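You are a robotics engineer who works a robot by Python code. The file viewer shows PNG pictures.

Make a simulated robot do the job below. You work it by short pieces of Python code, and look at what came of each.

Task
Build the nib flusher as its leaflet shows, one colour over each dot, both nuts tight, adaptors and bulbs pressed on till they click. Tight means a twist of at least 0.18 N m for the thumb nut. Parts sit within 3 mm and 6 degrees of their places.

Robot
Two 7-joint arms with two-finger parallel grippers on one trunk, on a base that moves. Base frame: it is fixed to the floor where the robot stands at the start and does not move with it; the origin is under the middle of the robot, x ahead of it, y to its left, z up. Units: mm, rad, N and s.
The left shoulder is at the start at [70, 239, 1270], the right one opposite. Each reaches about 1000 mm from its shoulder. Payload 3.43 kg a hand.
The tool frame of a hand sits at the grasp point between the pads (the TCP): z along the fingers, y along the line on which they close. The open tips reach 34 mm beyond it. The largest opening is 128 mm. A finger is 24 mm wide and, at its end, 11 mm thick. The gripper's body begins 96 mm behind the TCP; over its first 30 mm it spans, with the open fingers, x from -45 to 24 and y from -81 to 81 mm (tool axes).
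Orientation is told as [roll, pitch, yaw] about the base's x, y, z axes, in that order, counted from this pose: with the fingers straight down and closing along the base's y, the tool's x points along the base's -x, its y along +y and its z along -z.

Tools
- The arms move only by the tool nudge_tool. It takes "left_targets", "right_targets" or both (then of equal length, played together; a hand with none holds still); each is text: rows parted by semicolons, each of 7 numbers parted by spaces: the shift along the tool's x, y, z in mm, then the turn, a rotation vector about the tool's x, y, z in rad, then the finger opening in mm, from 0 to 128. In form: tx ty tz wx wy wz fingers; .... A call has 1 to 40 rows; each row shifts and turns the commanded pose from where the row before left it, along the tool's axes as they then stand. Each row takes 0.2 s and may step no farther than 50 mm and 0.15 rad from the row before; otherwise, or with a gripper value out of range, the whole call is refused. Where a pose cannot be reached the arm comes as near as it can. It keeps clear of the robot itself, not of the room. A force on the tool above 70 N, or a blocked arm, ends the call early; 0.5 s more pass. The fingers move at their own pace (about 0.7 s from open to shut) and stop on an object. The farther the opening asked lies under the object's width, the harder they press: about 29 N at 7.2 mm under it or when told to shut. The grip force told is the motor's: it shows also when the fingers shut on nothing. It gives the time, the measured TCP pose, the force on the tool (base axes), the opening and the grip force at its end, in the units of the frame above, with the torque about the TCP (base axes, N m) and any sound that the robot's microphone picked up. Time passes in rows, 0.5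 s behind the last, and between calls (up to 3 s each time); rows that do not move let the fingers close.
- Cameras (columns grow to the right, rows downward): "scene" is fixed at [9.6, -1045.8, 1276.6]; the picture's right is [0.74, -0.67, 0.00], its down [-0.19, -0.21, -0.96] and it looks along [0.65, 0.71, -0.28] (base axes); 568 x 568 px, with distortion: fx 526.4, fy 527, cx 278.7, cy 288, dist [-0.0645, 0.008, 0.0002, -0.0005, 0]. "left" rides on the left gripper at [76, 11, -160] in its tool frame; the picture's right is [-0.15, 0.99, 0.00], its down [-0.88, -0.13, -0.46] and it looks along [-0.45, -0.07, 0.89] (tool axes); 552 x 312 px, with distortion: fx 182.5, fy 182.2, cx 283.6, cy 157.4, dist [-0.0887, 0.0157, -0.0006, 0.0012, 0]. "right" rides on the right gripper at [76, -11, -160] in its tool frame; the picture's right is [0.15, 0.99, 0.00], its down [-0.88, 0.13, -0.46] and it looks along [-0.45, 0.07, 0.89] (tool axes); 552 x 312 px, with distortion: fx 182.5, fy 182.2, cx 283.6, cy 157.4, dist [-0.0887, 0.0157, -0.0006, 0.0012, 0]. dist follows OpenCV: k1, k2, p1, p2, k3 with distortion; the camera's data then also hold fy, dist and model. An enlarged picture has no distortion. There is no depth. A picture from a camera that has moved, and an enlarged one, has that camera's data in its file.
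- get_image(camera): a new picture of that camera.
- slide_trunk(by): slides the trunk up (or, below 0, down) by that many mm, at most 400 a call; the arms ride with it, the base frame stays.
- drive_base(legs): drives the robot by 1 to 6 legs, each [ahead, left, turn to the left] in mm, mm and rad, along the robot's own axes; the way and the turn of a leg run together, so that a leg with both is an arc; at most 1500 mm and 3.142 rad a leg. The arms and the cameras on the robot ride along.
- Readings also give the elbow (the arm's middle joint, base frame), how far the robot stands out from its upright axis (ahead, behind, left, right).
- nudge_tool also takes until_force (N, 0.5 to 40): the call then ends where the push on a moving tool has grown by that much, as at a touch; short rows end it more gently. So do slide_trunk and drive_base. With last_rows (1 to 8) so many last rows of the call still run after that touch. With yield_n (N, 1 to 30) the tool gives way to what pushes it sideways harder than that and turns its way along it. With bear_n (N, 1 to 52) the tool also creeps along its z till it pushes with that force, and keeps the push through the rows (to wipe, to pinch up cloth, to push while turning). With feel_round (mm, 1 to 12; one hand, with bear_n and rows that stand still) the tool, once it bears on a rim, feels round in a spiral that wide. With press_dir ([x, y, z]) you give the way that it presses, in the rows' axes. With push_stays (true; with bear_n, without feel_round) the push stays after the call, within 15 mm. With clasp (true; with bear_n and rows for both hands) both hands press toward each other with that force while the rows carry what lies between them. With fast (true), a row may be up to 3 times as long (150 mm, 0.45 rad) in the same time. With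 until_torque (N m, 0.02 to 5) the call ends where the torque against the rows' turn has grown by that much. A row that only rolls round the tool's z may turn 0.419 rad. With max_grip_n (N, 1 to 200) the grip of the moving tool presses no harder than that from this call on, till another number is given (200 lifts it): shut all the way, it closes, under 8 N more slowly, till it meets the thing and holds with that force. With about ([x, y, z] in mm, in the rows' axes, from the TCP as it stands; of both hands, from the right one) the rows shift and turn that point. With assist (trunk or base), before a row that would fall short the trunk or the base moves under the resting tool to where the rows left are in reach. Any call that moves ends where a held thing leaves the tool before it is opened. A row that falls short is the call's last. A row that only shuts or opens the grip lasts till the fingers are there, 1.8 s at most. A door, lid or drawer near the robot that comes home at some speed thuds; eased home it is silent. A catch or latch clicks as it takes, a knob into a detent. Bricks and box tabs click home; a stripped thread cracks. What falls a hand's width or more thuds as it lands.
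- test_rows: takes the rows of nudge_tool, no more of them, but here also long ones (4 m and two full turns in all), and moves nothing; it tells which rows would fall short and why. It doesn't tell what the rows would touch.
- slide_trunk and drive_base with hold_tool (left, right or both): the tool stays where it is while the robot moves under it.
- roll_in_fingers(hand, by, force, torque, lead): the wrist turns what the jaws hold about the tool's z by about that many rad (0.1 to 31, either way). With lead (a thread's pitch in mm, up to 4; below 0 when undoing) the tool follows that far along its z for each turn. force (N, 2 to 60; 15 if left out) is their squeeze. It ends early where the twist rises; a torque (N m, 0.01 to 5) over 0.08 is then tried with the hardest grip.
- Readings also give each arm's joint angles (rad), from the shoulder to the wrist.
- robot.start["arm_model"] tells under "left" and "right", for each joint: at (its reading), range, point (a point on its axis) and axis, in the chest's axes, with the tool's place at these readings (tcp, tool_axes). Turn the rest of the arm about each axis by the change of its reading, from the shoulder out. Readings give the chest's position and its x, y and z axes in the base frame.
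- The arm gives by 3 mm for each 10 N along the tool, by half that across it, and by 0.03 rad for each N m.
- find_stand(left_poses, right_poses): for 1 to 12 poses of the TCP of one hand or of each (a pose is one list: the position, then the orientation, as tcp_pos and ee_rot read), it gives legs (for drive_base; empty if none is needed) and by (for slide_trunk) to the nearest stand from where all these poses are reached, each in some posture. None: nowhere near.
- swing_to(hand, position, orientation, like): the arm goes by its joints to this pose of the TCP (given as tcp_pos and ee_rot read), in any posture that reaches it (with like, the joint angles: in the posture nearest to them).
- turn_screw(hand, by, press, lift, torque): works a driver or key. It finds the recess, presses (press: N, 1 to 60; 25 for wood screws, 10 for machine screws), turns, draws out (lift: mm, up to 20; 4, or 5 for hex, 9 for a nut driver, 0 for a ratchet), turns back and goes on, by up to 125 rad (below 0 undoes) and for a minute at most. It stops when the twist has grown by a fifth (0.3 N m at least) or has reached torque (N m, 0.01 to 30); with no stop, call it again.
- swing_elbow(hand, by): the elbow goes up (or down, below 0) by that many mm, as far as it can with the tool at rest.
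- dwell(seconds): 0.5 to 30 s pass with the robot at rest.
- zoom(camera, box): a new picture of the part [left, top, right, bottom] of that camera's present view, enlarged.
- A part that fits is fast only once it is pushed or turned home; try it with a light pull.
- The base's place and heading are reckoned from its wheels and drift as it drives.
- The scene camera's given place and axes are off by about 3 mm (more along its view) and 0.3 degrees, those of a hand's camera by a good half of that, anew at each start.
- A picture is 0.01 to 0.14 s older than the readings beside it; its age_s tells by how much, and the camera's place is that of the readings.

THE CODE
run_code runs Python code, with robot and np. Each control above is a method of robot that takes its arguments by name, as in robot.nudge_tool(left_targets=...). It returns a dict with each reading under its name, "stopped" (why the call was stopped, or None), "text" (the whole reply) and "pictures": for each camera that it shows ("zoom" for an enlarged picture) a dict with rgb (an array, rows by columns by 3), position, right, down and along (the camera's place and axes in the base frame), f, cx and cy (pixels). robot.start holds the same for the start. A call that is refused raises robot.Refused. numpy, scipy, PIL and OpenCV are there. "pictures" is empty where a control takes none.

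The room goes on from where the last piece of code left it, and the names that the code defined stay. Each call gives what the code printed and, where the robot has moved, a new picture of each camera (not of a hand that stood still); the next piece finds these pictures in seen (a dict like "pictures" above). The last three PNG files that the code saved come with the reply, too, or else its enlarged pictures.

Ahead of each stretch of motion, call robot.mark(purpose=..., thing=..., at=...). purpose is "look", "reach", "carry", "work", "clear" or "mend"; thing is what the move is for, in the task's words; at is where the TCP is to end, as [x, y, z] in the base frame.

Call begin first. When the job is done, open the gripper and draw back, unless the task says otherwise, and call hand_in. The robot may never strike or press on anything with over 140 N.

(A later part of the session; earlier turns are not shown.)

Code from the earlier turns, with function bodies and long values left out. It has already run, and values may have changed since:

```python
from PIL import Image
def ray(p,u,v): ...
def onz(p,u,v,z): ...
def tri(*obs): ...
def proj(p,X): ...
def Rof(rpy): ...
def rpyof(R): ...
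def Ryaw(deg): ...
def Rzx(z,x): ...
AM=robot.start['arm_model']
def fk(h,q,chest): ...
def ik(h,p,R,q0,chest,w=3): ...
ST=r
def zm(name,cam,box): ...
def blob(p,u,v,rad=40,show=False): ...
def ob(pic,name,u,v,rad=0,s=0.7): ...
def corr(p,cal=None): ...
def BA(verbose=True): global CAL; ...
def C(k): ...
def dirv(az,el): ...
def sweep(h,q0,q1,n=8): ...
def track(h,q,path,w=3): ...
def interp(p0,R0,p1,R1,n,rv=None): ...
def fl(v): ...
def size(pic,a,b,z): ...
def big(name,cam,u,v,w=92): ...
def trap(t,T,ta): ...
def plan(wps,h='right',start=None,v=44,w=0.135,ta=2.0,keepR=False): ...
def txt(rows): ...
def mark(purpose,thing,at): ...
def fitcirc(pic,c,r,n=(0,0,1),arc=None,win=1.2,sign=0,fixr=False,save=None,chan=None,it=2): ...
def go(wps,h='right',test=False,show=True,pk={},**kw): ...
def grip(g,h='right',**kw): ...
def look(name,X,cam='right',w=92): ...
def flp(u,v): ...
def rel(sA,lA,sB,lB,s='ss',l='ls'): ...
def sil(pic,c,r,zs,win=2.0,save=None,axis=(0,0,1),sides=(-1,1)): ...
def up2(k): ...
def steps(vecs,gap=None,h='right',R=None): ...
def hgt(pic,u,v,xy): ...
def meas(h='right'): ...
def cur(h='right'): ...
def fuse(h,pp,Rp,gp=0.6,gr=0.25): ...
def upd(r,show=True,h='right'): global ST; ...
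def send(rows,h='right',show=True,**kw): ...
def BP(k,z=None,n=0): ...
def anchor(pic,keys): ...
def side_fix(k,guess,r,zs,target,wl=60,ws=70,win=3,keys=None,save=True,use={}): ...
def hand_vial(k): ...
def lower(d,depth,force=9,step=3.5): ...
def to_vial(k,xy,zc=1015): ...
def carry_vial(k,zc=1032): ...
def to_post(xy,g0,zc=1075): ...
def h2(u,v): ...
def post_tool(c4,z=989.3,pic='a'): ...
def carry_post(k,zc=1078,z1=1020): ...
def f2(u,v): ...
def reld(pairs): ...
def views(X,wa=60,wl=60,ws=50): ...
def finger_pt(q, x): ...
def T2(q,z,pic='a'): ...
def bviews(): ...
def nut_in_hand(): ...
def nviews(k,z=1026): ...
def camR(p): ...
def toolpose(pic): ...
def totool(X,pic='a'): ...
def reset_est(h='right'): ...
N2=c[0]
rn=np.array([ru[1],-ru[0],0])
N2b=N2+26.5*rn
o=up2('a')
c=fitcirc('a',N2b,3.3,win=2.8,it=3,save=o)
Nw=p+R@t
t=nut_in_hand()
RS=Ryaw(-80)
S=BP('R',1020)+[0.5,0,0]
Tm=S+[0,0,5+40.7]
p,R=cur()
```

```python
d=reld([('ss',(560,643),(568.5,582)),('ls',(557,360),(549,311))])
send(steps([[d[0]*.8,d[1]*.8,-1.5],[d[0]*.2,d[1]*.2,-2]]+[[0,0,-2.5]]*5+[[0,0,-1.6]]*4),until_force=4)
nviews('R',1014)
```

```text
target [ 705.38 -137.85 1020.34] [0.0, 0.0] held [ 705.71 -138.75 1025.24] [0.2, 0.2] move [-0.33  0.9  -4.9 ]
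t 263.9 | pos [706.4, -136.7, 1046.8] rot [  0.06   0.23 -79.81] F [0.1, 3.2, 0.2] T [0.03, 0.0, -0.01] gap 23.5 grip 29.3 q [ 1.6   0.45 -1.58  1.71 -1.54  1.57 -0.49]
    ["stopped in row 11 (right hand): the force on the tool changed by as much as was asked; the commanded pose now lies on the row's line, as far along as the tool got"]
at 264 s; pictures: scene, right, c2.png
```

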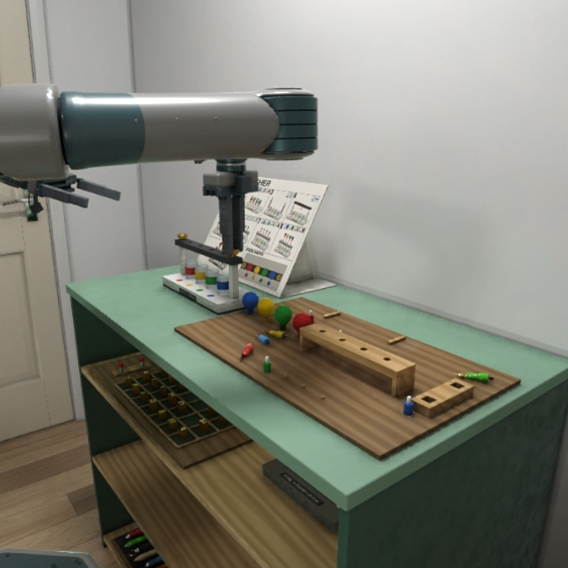

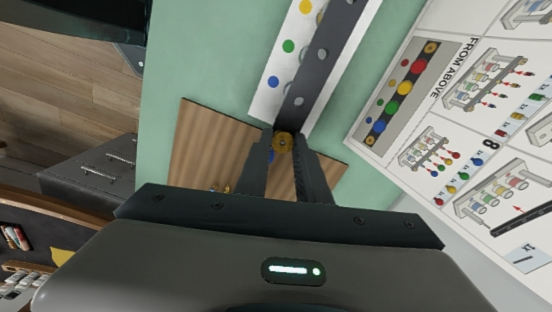

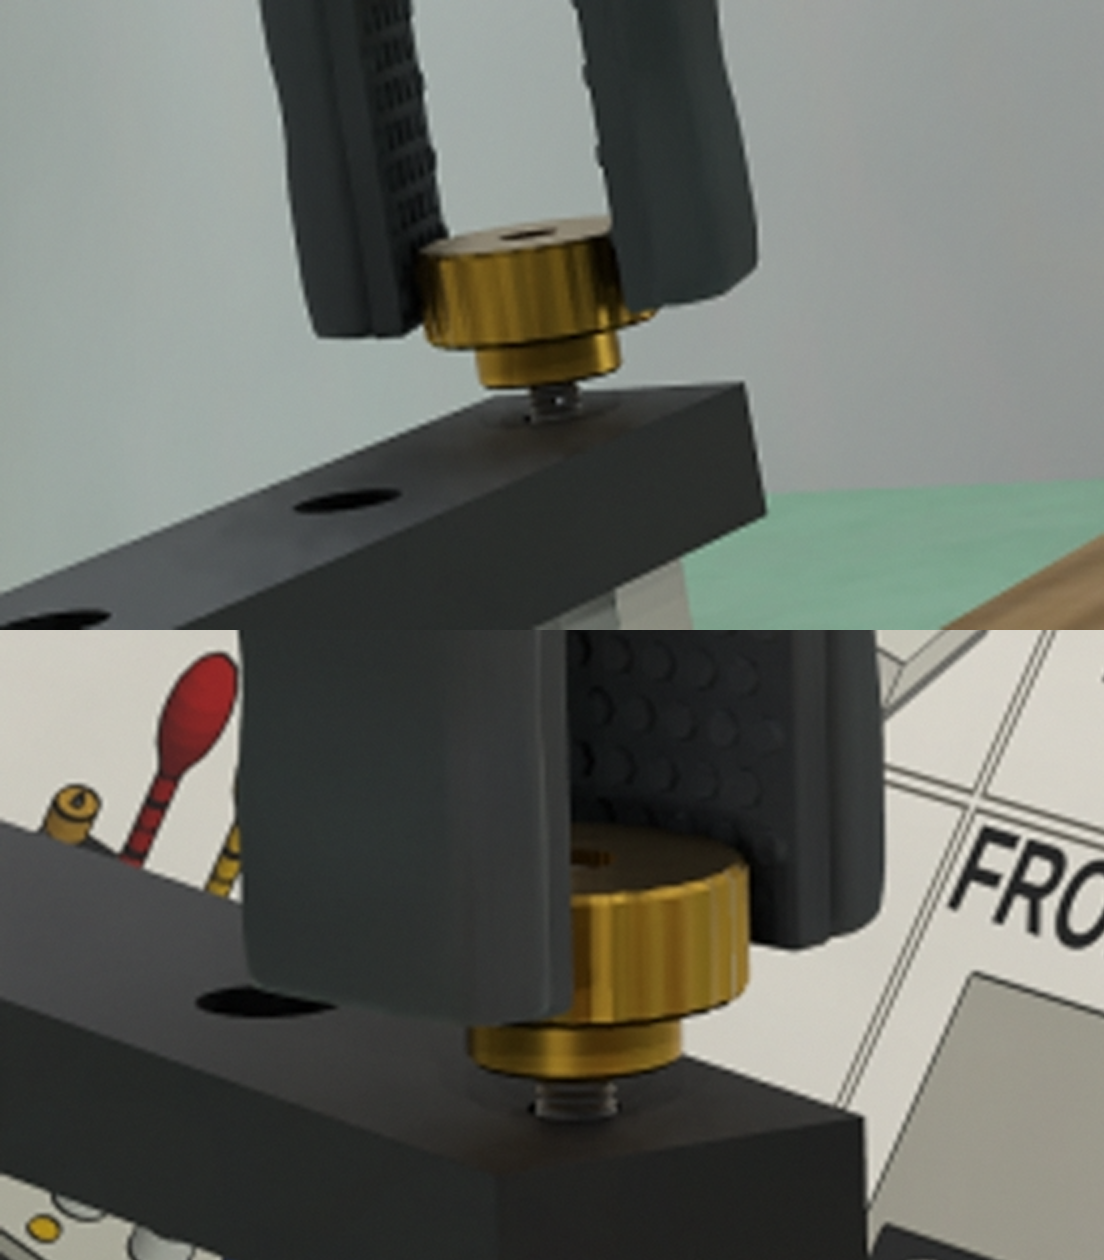

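```python
mark('work','thumb nut',meas()[0]-[0,0,4])
r0=steps([[0,0.6,0]])
send(r0+[[0,0,0,0,0,0.2,12]]+[[0,0,0,0,0,0.4,12]]*7+[[0,0,0,0,0,0.2,12]],bear_n=3.5)
def stroke(ang=5.4):
    prof=[0.2]+[(ang-0.4)/13]*13+[0.2]
    rows=[[0,0,0,0,0,0,35]]+[[0,0,0,0,0,-a,35] for a in prof]+[[0,0,0,0,0,0,19]]+[[0,0,a/(2*np.pi),0,0,a,19] for a in prof]
    return send(rows)
stroke(); nviews('R',1014)
```

```text
t 267.1 | pos [706.3, -136.5, 1046.3] rot [ 0.11 -0.06 96.54] F [-0.9, 0.9, 3.3] T [0.09, 0.03, 0.04] gap 23.5 grip 28.5 q [ 1.59  0.45 -1.57  1.7  -1.55  1.58  2.71]
t 274.9 | pos [706.4, -136.2, 1043.9] rot [-0.11  0.06 96.83] F [-0.9, 0.7, -0.3] T [-0.03, 0.03, 0.0] gap 23.6 grip 15.7 q [ 1.58  0.45 -1.57  1.71 -1.56  1.58  2.71]
at 275 s; pictures: scene, right, c2.png
```

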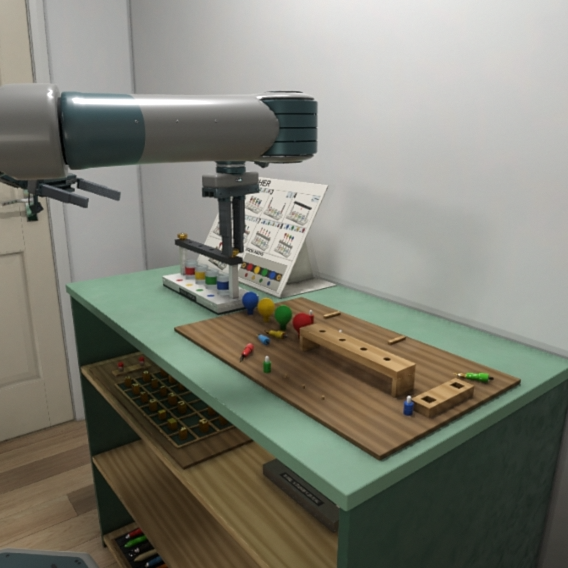

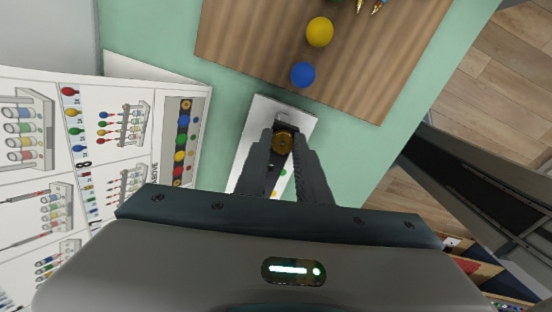

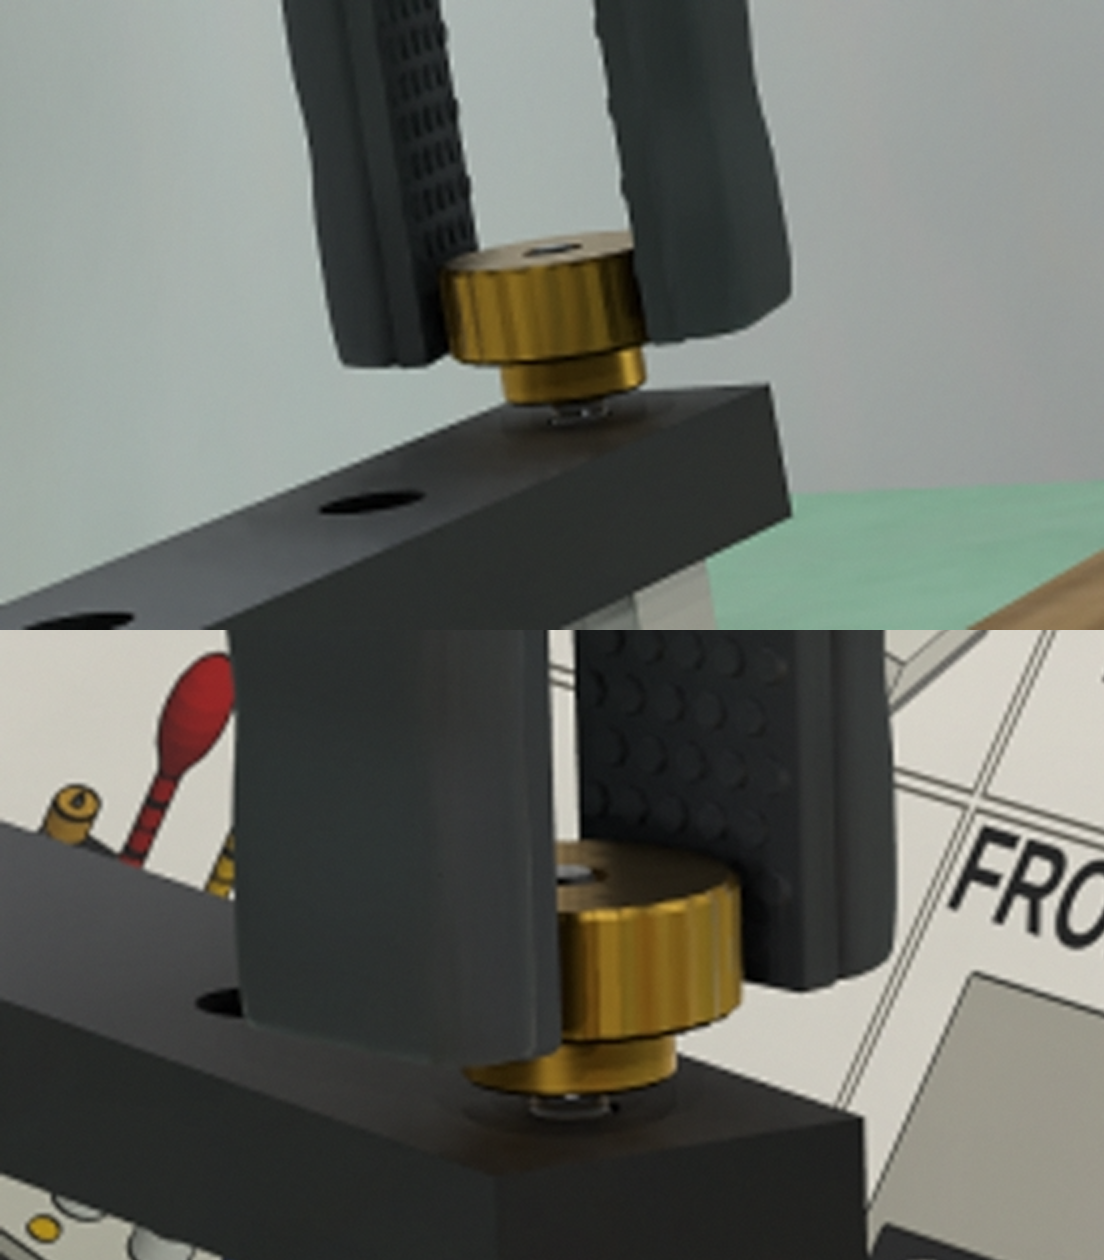

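```python
stroke(); stroke(); nviews('R',1014)
```

```text
t 282.5 | pos [706.5, -135.4, 1043.4] rot [ 0.11  0.06 96.83] F [-0.4, -1.3, 2.3] T [-0.05, 0.05, 0.0] gap 24.4 grip 17.5 q [ 1.58  0.45 -1.56  1.7  -1.56  1.59  2.7 ]
t 290.3 | pos [707.0, -135.8, 1042.5] rot [ 0.   -0.06 96.83] F [-0.7, 0.9, 1.9] T [-0.03, -0.02, -0.01] gap 24.5 grip 23.2 q [ 1.57  0.45 -1.56  1.7  -1.57  1.58  2.7 ]
at 290 s; pictures: scene, c2.png
```

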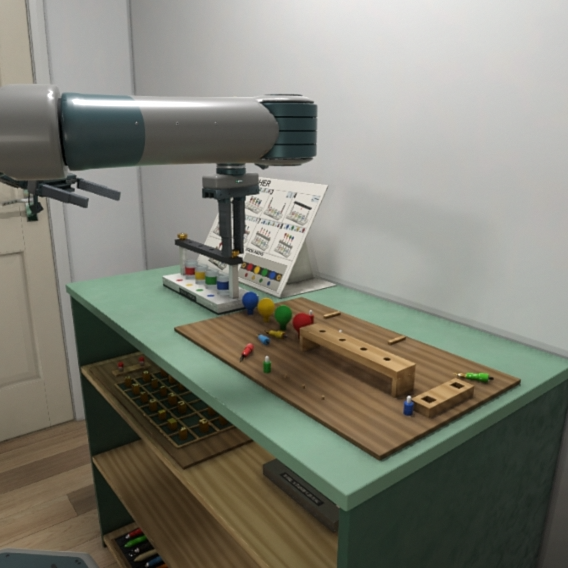

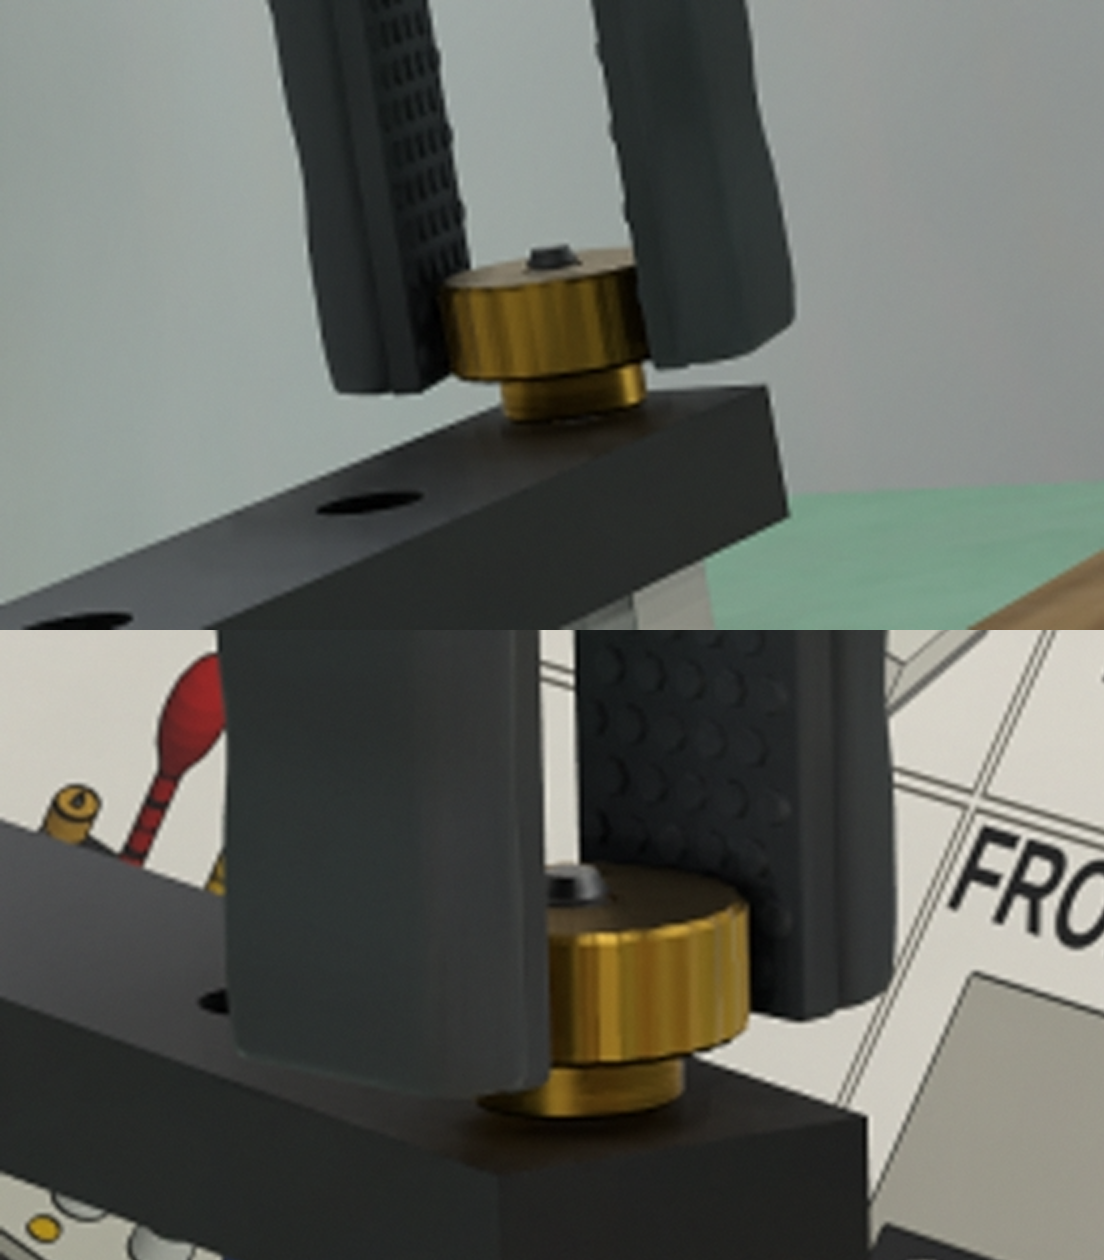

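```python
r=upd(robot.roll_in_fingers(hand='right',by=14,force=15,torque=0.27,lead=1.0)); reset_est(); print(r['stopped'])
nviews('R',1012)
```

```text
t 349.0 | pos [706.2, -136.7, 1040.7] rot [  -0.06    0.34 -164.78] F [-0.2, 0.6, 0.2] T [-0.05, 0.02, -0.03] gap 39.2 grip 0.2 q [ 1.43  0.44 -1.35  1.71 -1.68  1.74  0.98]
    ['fingers rolled: 13.998', 'strokes: 6']
None
at 349 s; pictures: scene, right, c2.png
```

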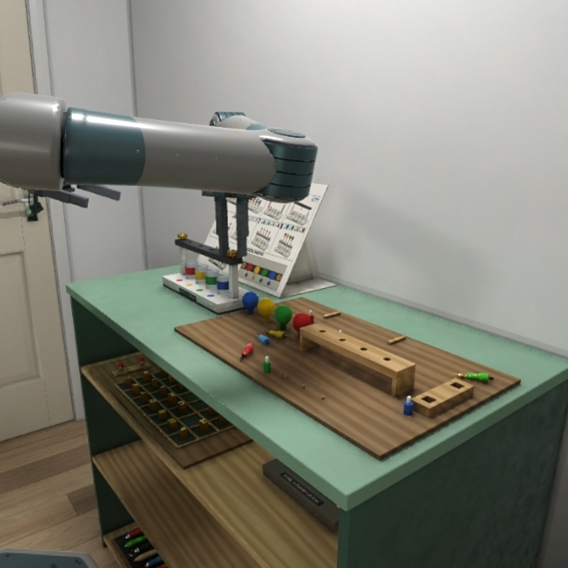

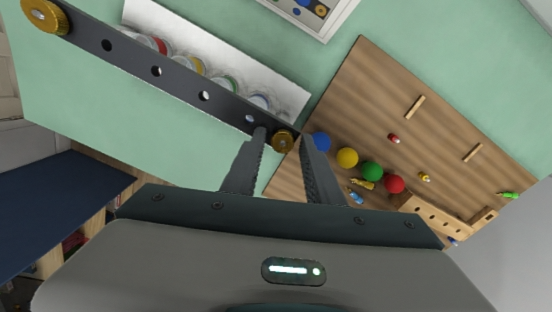

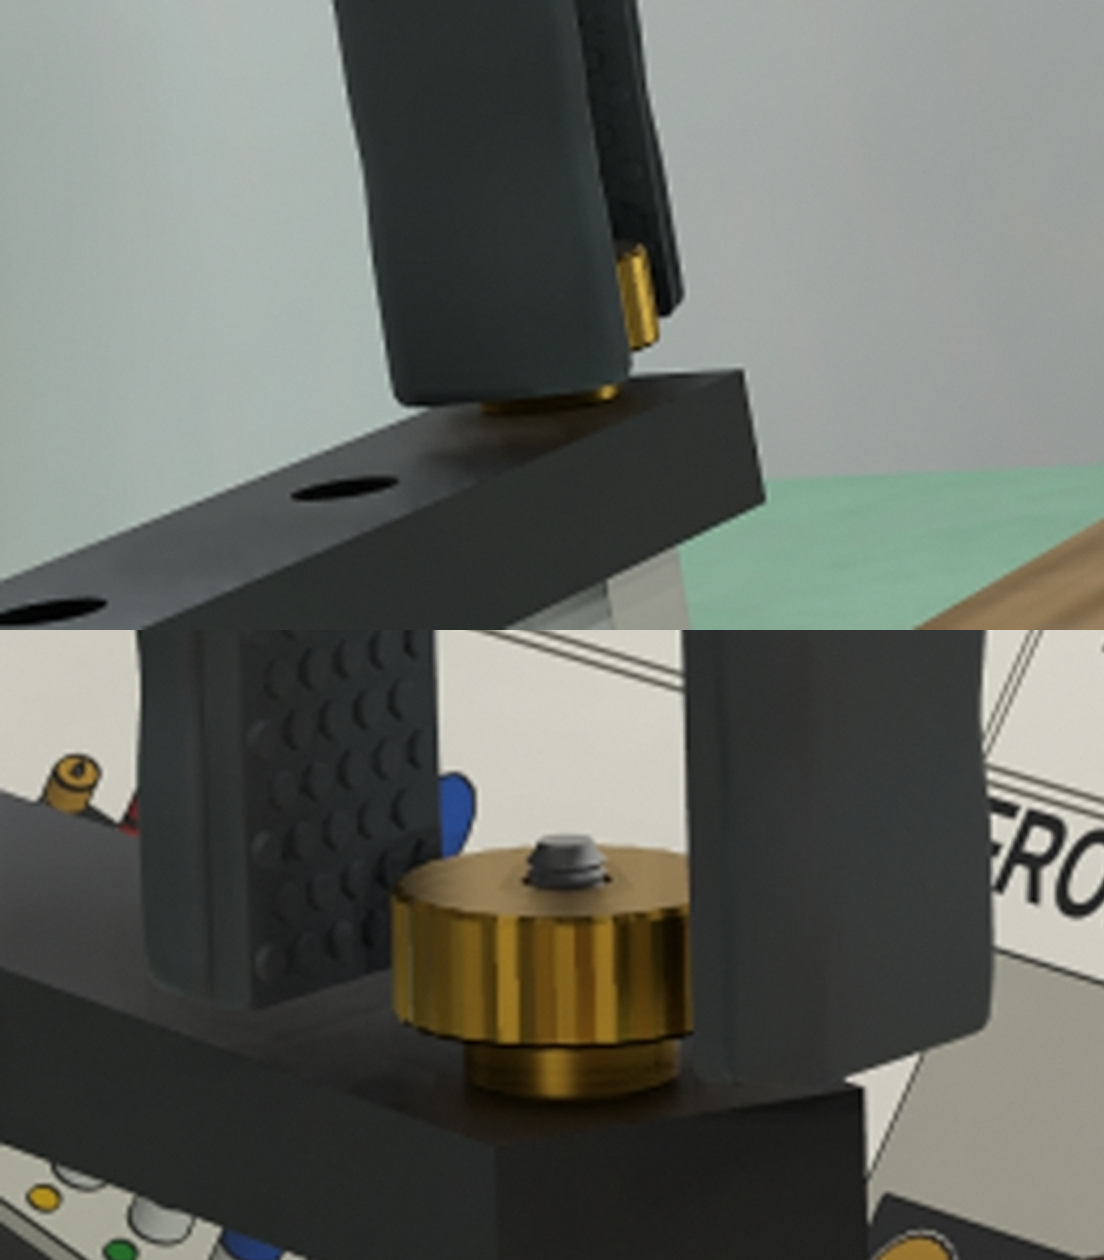

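```python
print(r['text'][-300:])
grip(10); look('k0',meas()[0]-[0,0,24],w=50)
r=send([[0,0,0,0,0,0.015,10]]*30,until_torque=0.25)
look('k1',meas()[0]-[0,0,24],w=50)
Image.fromarray(np.vstack([up2('k0'),up2('k1')])).save('c1.png')
```

```text
3.5, 1224.1]
trunk travel left (down, up): [-754.0, 186.0]
robot x, y, heading: [98.4, -50.7, -0.004]
stands out: [704.0, 299.0, 746.0, 464.0]
chest position: [101.0, -48.8, 1272.3]
chest axes: [[1.0, -0.0009, -0.0033], [0.0009, 1.0, -0.0014], [0.0033, 0.0014, 1.0]]
fingers rolled: 13.998
strokes: 6
t 349.6 | pos [706.0, -136.7, 1040.7] rot [  -0.06    0.34 -164.78] F [-0.1, 0.5, 0.0] T [-0.02, -0.05, -0.02] gap 24.6 grip 29.3 q [ 1.43  0.44 -1.35  1.72 -1.68  1.74  0.98]
t 350.6 | pos [706.6, -136.6, 1040.7] rot [  -0.06    0.06 -165.07] F [-0.1, 0.7, -0.3] T [0.02, 0.0, -0.15] gap 24.7 grip 28.6 q [ 1.43  0.44 -1.35  1.71 -1.68  1.74  0.99]
    ['stopped in row 3 (right hand): the torque grew by the amount asked; the commanded pose is now the measured one']
at 351 s; pictures: scene, right, c1.png
```

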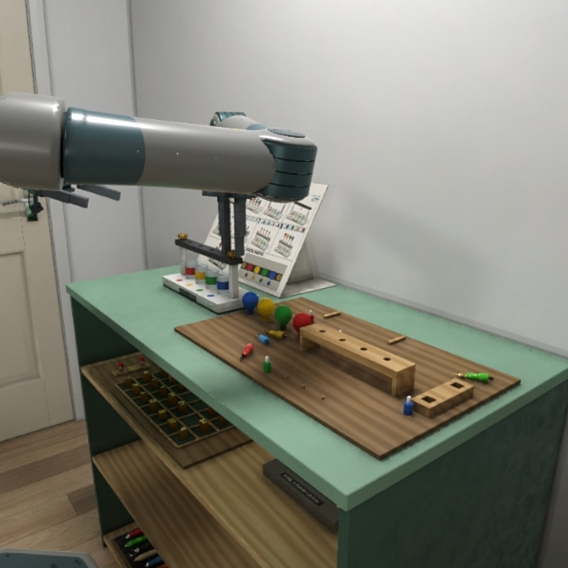

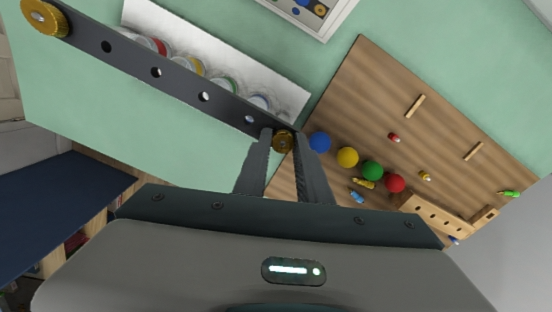

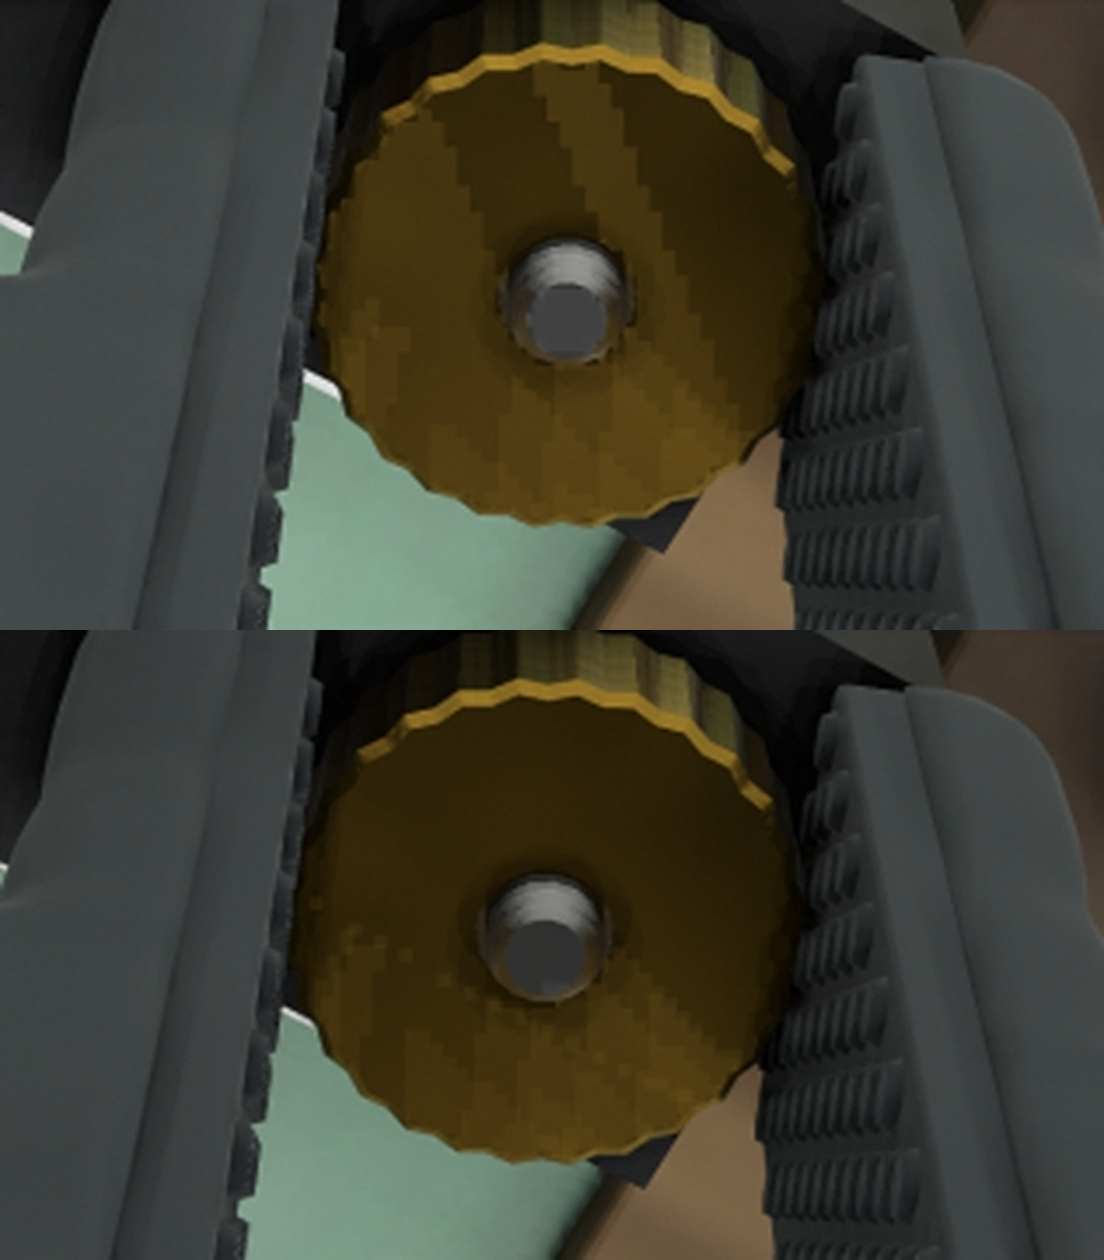

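```python
r=send([[0,0,0,0,0,0.009,10],[0,0,0,0,0,0.009,10]])
```

```text
t 351.3 | pos [706.5, -136.6, 1040.7] rot [   0.06    0.17 -165.3 ] F [0.2, 0.7, -0.1] T [0.04, -0.02, 0.3] gap 24.7 grip 28.3 q [ 1.43  0.44 -1.35  1.71 -1.68  1.74  0.99]
at 351 s; pictures: scene
```

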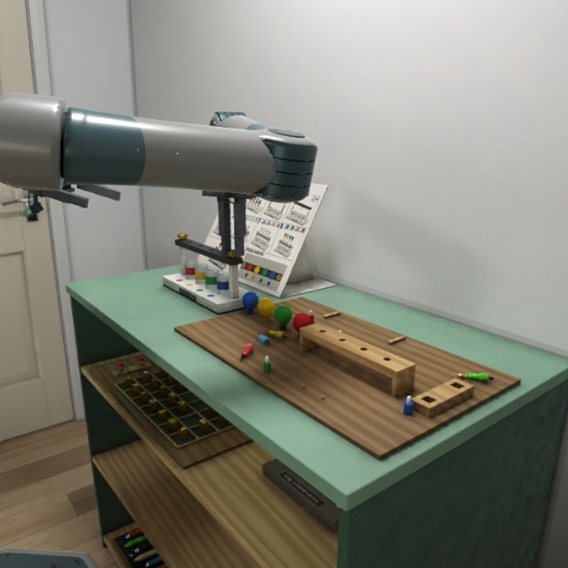

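```python
look('r24',[625,-355,897],w=50); look('s15',[610,-365,897],'scene',70)
Image.fromarray(np.vstack([up2('r13'),up2('r20')])).save('c1.png'); Image.fromarray(np.vstack([up2('r19'),up2('r21')])).save('c2.png'); Image.fromarray(up2('s15')).save('c3.png')
```

```text
at 351 s; pictures: c1.png, c2.png, c3.png
```

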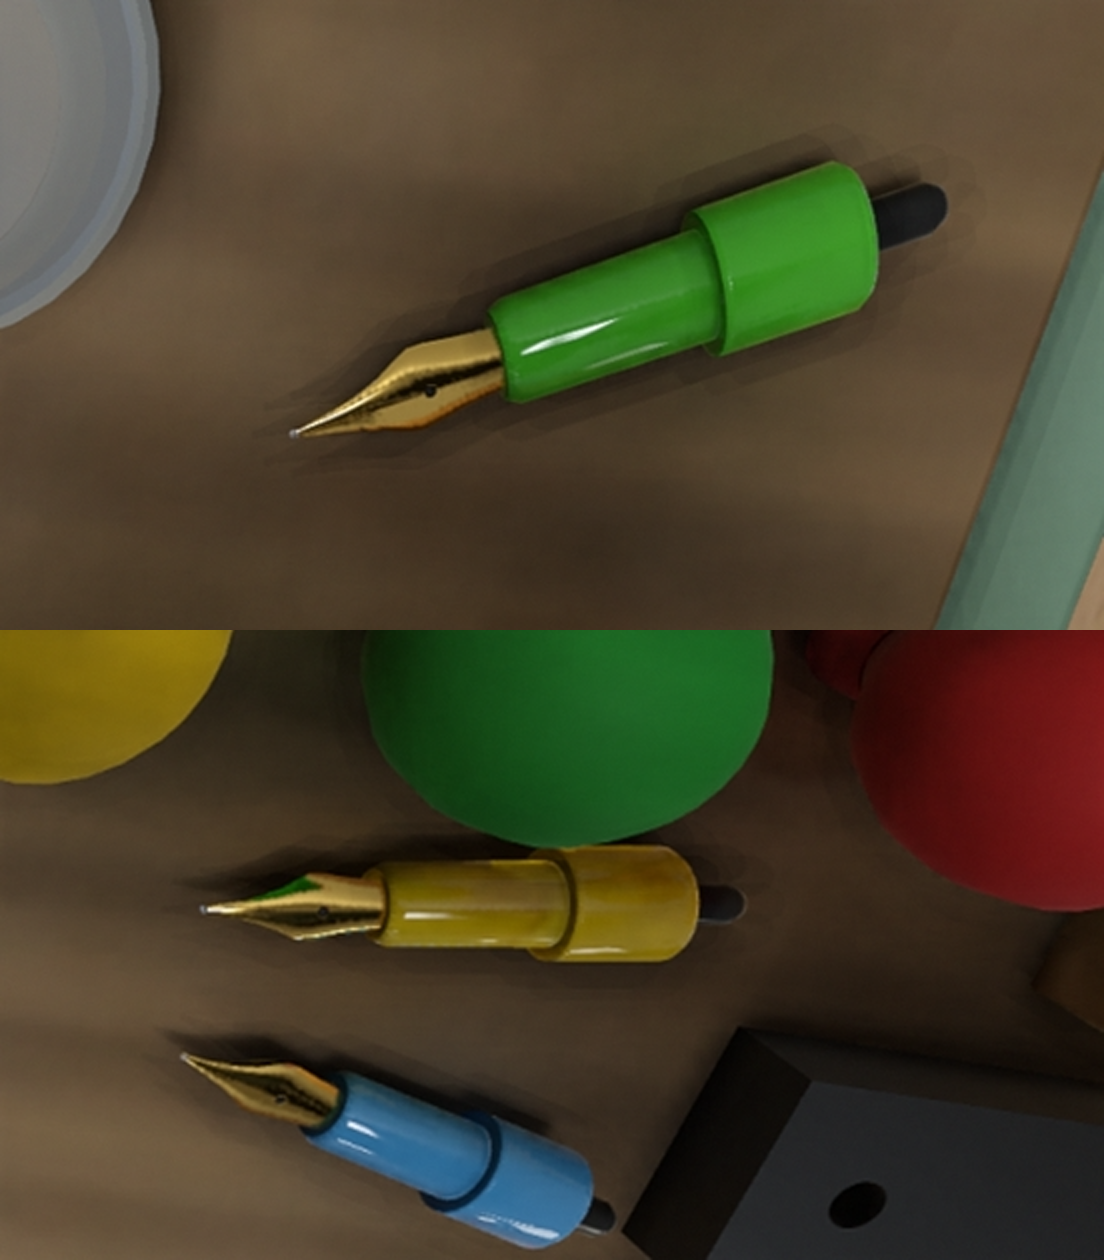

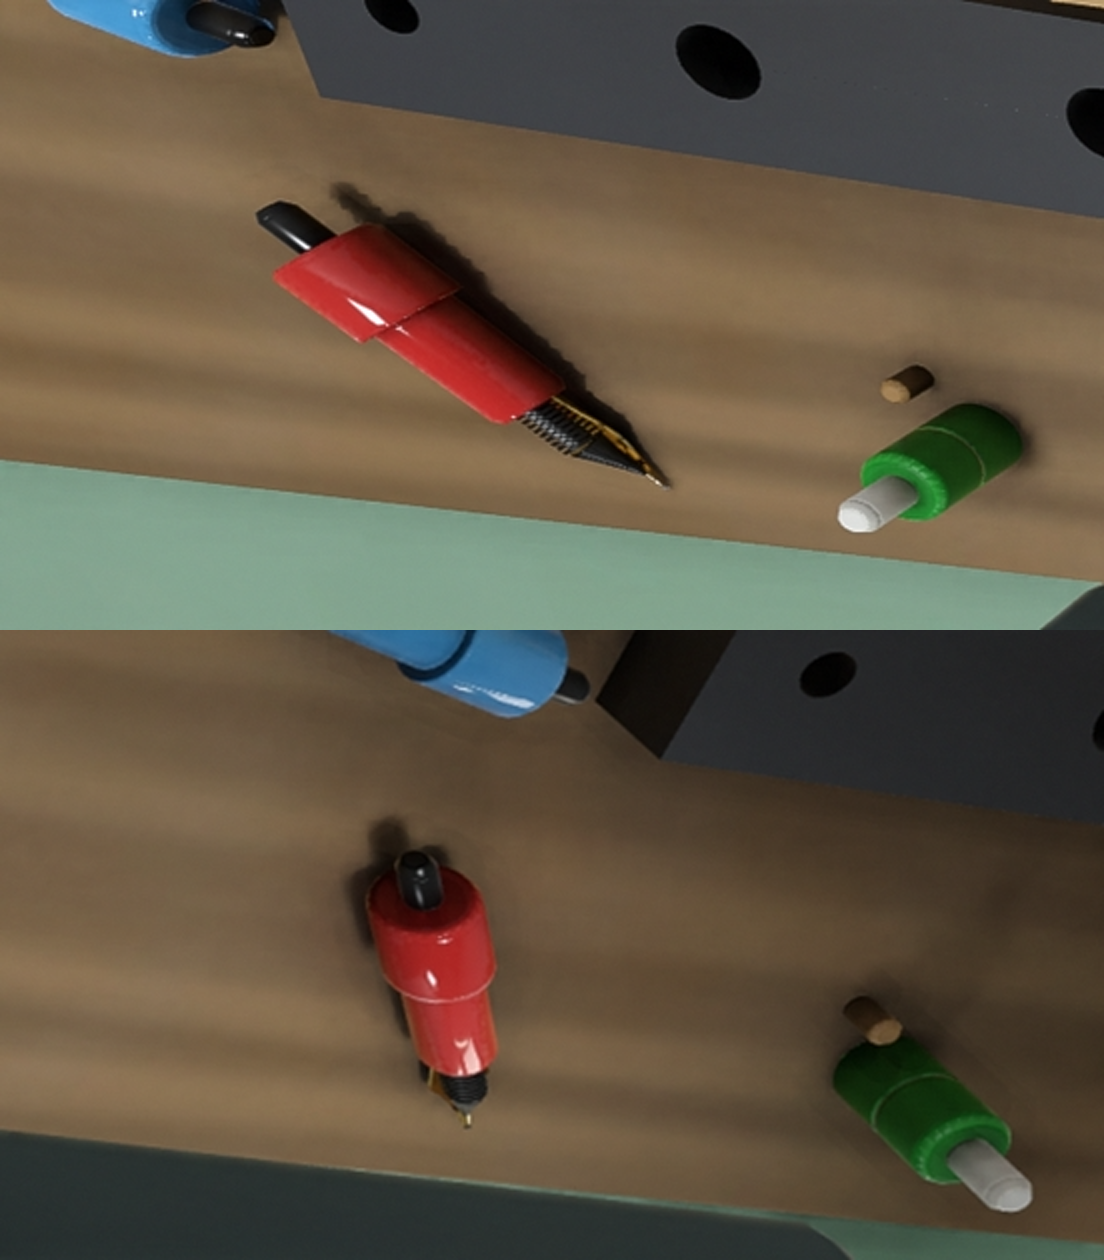

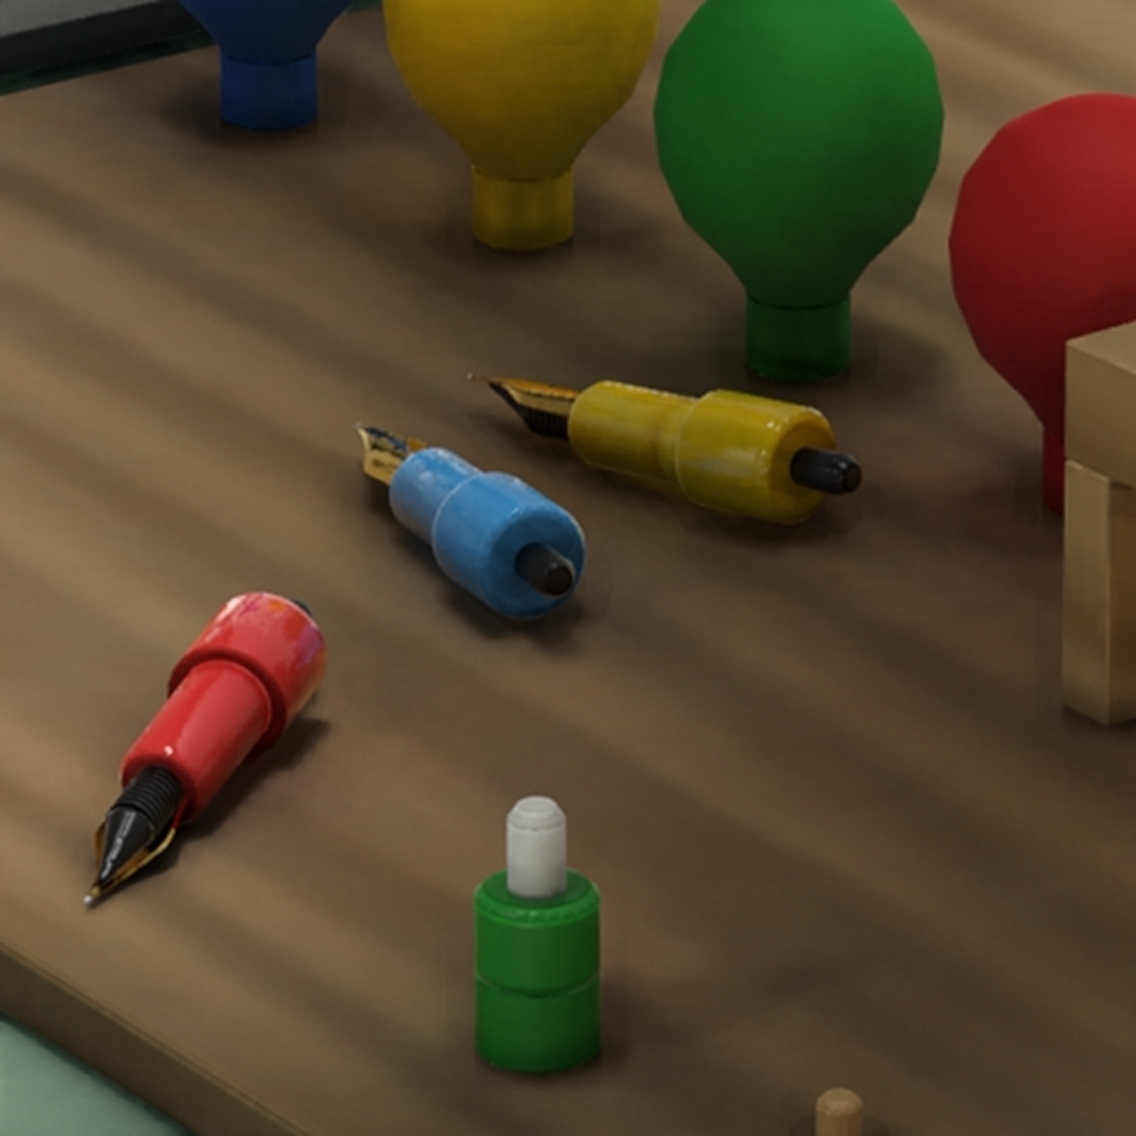

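```python
def t2(*o): return tri(*[(C(k),*h2(u,v)) for k,u,v in o])
NB={}
NB['y']=(t2(('r20',204,280),('s15',471,376)),t2(('r20',738,274),('s15',848,474)))
NB['b']=(t2(('r20',185,427),('s15',360,426)),t2(('r20',607,589),('s15',557,579)))
NB['r']=(t2(('r19',667,486),('r21',468,494),('s15',89,902)),t2(('r19',267,211),('r21',415,232)))
NB['g']=(tri((C('r13'),*h2(294,434)),(C('r4'),*h2(302,439))),tri((C('r13'),*h2(940,204)),(C('s6'),494,289)))
for k,(a,b) in NB.items():
    v=b[0]-a[0]; print(k,a,b,'len',np.linalg.norm(v).round(1),'tip azimuth',np.degrees(np.arctan2(-v[1],-v[0])).round(1),'rise',np.degrees(np.arcsin(v[2]/np.linalg.norm(v))).round(1))
P=lambda q,z=897:onz(C('r13'),*h2(*q),z)
a=NB['g'][0][0]; b=NB['g'][1][0]; ax=(b-a)/np.linalg.norm(b-a)
for nm,q1,q2,z in [('collar lower',(692,211),(720,356),897),('collar upper',(843,162),(868,308),898),('barrel upper',(688,231),(708,343),897),('barrel lower',(494,302),(516,403),895.5),('nipple',(873,198),(885,249),898.5),('blade',(408,348),(418,428),896)]:
    A,B=P(q1,z),P(q2,z); print(nm,'dia',np.linalg.norm(A-B).round(2),'from nipple end',(((A+B)/2-b)@ax).round(1))
Image.fromarray(up2('r22')).save('c1.png')
print('green adaptor',t2(('r19',856,518),('r21',1013,565),('s15',537,804)))
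for nm,q in (('green bulb',(798,115)),): print(nm,hgt('s15',*h2(654,115),[684,-321]),hgt('s15',*h2(944,115),[684,-321]))
```

```text
y (array([ 643.53, -308.67,  894.54]), [0.7, 0.7]) (array([ 648.65, -370.72,  898.57]), [0.5, 0.5]) len 62.4 tip azimuth 94.7 rise 3.7
b (array([ 622.9 , -312.11,  894.61]), [0.7, 0.7]) (array([ 603.04, -370.96,  898.42]), [0.5, 0.5]) len 62.2 tip azimuth 71.3 rise 3.5
r (array([ 520.7 , -388.96,  889.83]), [0.5, 0.7, 0.8]) (array([ 573.91, -358.22,  897.78]), [0.1, 0.1]) len 62.0 tip azimuth -150.0 rise 7.4
g (array([ 744.62, -667.08,  896.11]), [0.3, 0.3]) (array([ 767.28, -725.13,  897.96]), [0.1, 0.1]) len 62.3 tip azimuth 111.3 rise 1.7
collar lower dia 14.0 from nipple end -21.7
collar upper dia 13.82 from nipple end -7.8
barrel upper dia 10.76 from nipple end -22.4
barrel lower dia 10.03 from nipple end -40.9
nipple dia 4.93 from nipple end -5.8
blade dia 7.75 from nipple end -50.3
green adaptor (array([ 533.83, -446.52,  915.6 ]), [0.8, 0.9, 1.1])
green bulb [ 672.71 -310.89  921.83] [ 698.8  -335.25  921.83]
at 351 s; pictures: c1.png
```

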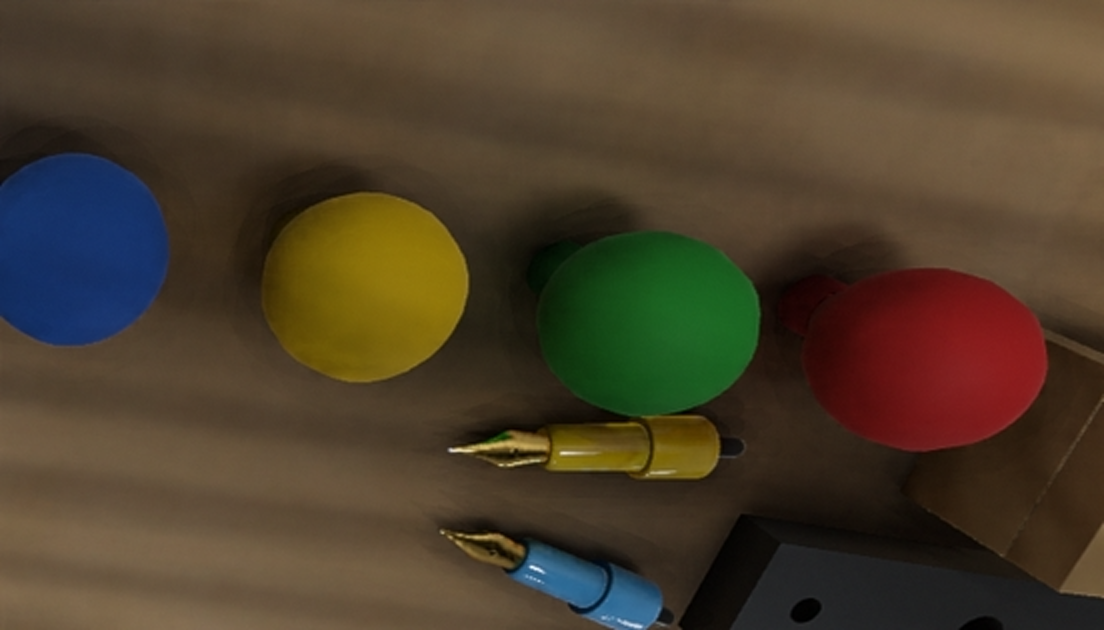

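```python
chest=np.array(ST['chest position'])
lo,hi=np.array(AM['right']['range']).T
def Rplace(az,up,el=-6): return Rzx(dirv(az,el),[0,0,1 if up else -1])
rng=np.random.default_rng(0)
for up in (True,False):
  for k,az in (('r',0),('b',0),('r',30),('b',10)):
    R=Rplace(az,up); p=BP(k,1030)-27.5*R[:,2]; sols=[]
    for t in range(25):
        q0=np.r_[rng.uniform(0.3,1.6),rng.uniform(0,1.0),rng.uniform(-1.6,-0.7),2.0,rng.uniform(-2.8,2.8),rng.uniform(-1.5,1.5),rng.uniform(-2.8,2.8)]
        q,e=ik('right',p,R,q0,chest,w=1)
        if e<0.5:
            el=fk('right',q,chest)[2][3]; m=np.minimum(q-lo,hi-q).min(); sols.append((round(m,2),q,el))
    print('camera up' if up else 'camera down',k,az)
    for sg in (1,-1):
        ss=sorted([s for s in sols if s[1][5]*sg>0],key=lambda s:-s[0])[:2]
        for s in ss: print('   ',s[0],s[1],s[2].round())
```

```text
camera up r 0
    0.32 [ 0.49 -0.08 -1.11  1.88  2.26  1.42  0.99] [ 379. -222.  905.]
    0.27 [ 0.4  -0.13 -1.02  1.88  2.21  1.33  0.91] [ 348. -203.  892.]
    0.36 [ 0.72  0.   -1.34  1.88 -0.72 -1.65 -1.94] [ 456. -255.  957.]
    0.31 [ 0.46 -0.09 -1.08  1.88 -0.89 -1.4  -2.17] [ 371. -217.  902.]
camera up b 0
    0.28 [ 0.18  0.08 -0.73  2.23  2.39  1.16  0.68] [ 269. -298.  856.]
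    0.28 [ 0.8   0.4  -1.44  2.23  2.53  1.71  1.33] [ 461. -425.  993.]
    0.28 [ 0.71  0.39 -1.34  2.23 -0.65 -1.65 -1.9 ] [ 439. -420.  969.]
    0.28 [ 0.59  0.35 -1.2   2.23 -0.69 -1.56 -2.01] [ 406. -406.  937.]
camera up r 30
    0.14 [ 1.08  0.34 -1.67  2.06  2.72  1.22  1.54] [ 531. -400. 1076.]
    0.11 [ 0.68  0.29 -1.21  2.06  2.75  1.03  1.06] [ 440. -380.  956.]
    0.45 [ 1.03  0.35 -1.61  2.06 -0.42 -1.2  -1.66] [ 521. -401. 1059.]
    0.45 [ 0.44  0.16 -0.92  2.06 -0.31 -0.92 -2.46] [ 368. -330.  896.]
camera up b 10
    0.23 [ 0.94  0.53 -1.6   2.28  2.61  1.56  1.48] [ 479. -476. 1047.]
    0.23 [ 0.61  0.48 -1.21  2.28  2.57  1.37  1.17] [ 402. -458.  958.]
    0.23 [ 1.07  0.52 -1.75  2.28 -0.49 -1.63 -1.54] [ 505. -472. 1085.]
    0.23 [ 0.39  0.37 -0.94  2.28 -0.57 -1.22 -2.22] [ 340. -418.  903.]
camera down r 0
    0.38 [ 0.64 -0.02 -1.27  1.88  2.37  1.58 -2.01] [ 433. -247.  938.]
    0.37 [ 0.61 -0.03 -1.23  1.88  2.34  1.55 -2.04] [ 422. -243.  930.]
    0.38 [ 0.64 -0.02 -1.26  1.88 -0.78 -1.57  1.12] [ 430. -246.  936.]
    0.34 [ 0.52 -0.07 -1.14  1.88 -0.86 -1.46  1.02] [ 392. -229.  912.]
camera down b 0
    0.28 [ 0.18  0.08 -0.73  2.23  2.39  1.16 -2.47] [ 269. -297.  856.]
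    0.28 [ 0.8   0.4  -1.44  2.23  2.53  1.71 -1.81] [ 461. -425.  993.]
    0.28 [ 0.8   0.41 -1.44  2.23 -0.61 -1.71  1.33] [ 462. -425.  994.]
    0.28 [ 0.8   0.41 -1.44  2.23 -0.61 -1.71  1.33] [ 462. -425.  994.]
camera down r 30
    0.12 [ 0.73  0.31 -1.26  2.06  2.74  1.05 -2.02] [ 452. -386.  968.]
    0.12 [ 0.7   0.3  -1.23  2.06  2.74  1.04 -2.06] [ 445. -383.  961.]
    0.45 [ 0.72  0.31 -1.25  2.06 -0.4  -1.05  1.11] [ 451. -385.  967.]
    0.45 [ 0.51  0.21 -1.01  2.06 -0.34 -0.95  0.81] [ 392. -349.  913.]
camera down b 10
    0.23 [ 0.45  0.41 -1.01  2.28  2.57  1.26 -2.14] [ 358. -432.  918.]
    0.23 [ 0.98  0.53 -1.64  2.28  2.62  1.58 -1.63] [ 486. -476. 1057.]
    0.23 [ 0.93  0.53 -1.58  2.28 -0.53 -1.56  1.47] [ 477. -476. 1044.]
    0.23 [ 0.83  0.53 -1.47  2.28 -0.55 -1.5   1.38] [ 456. -475. 1017.]
at 351 s; pictures: none, as the robot has not moved
```

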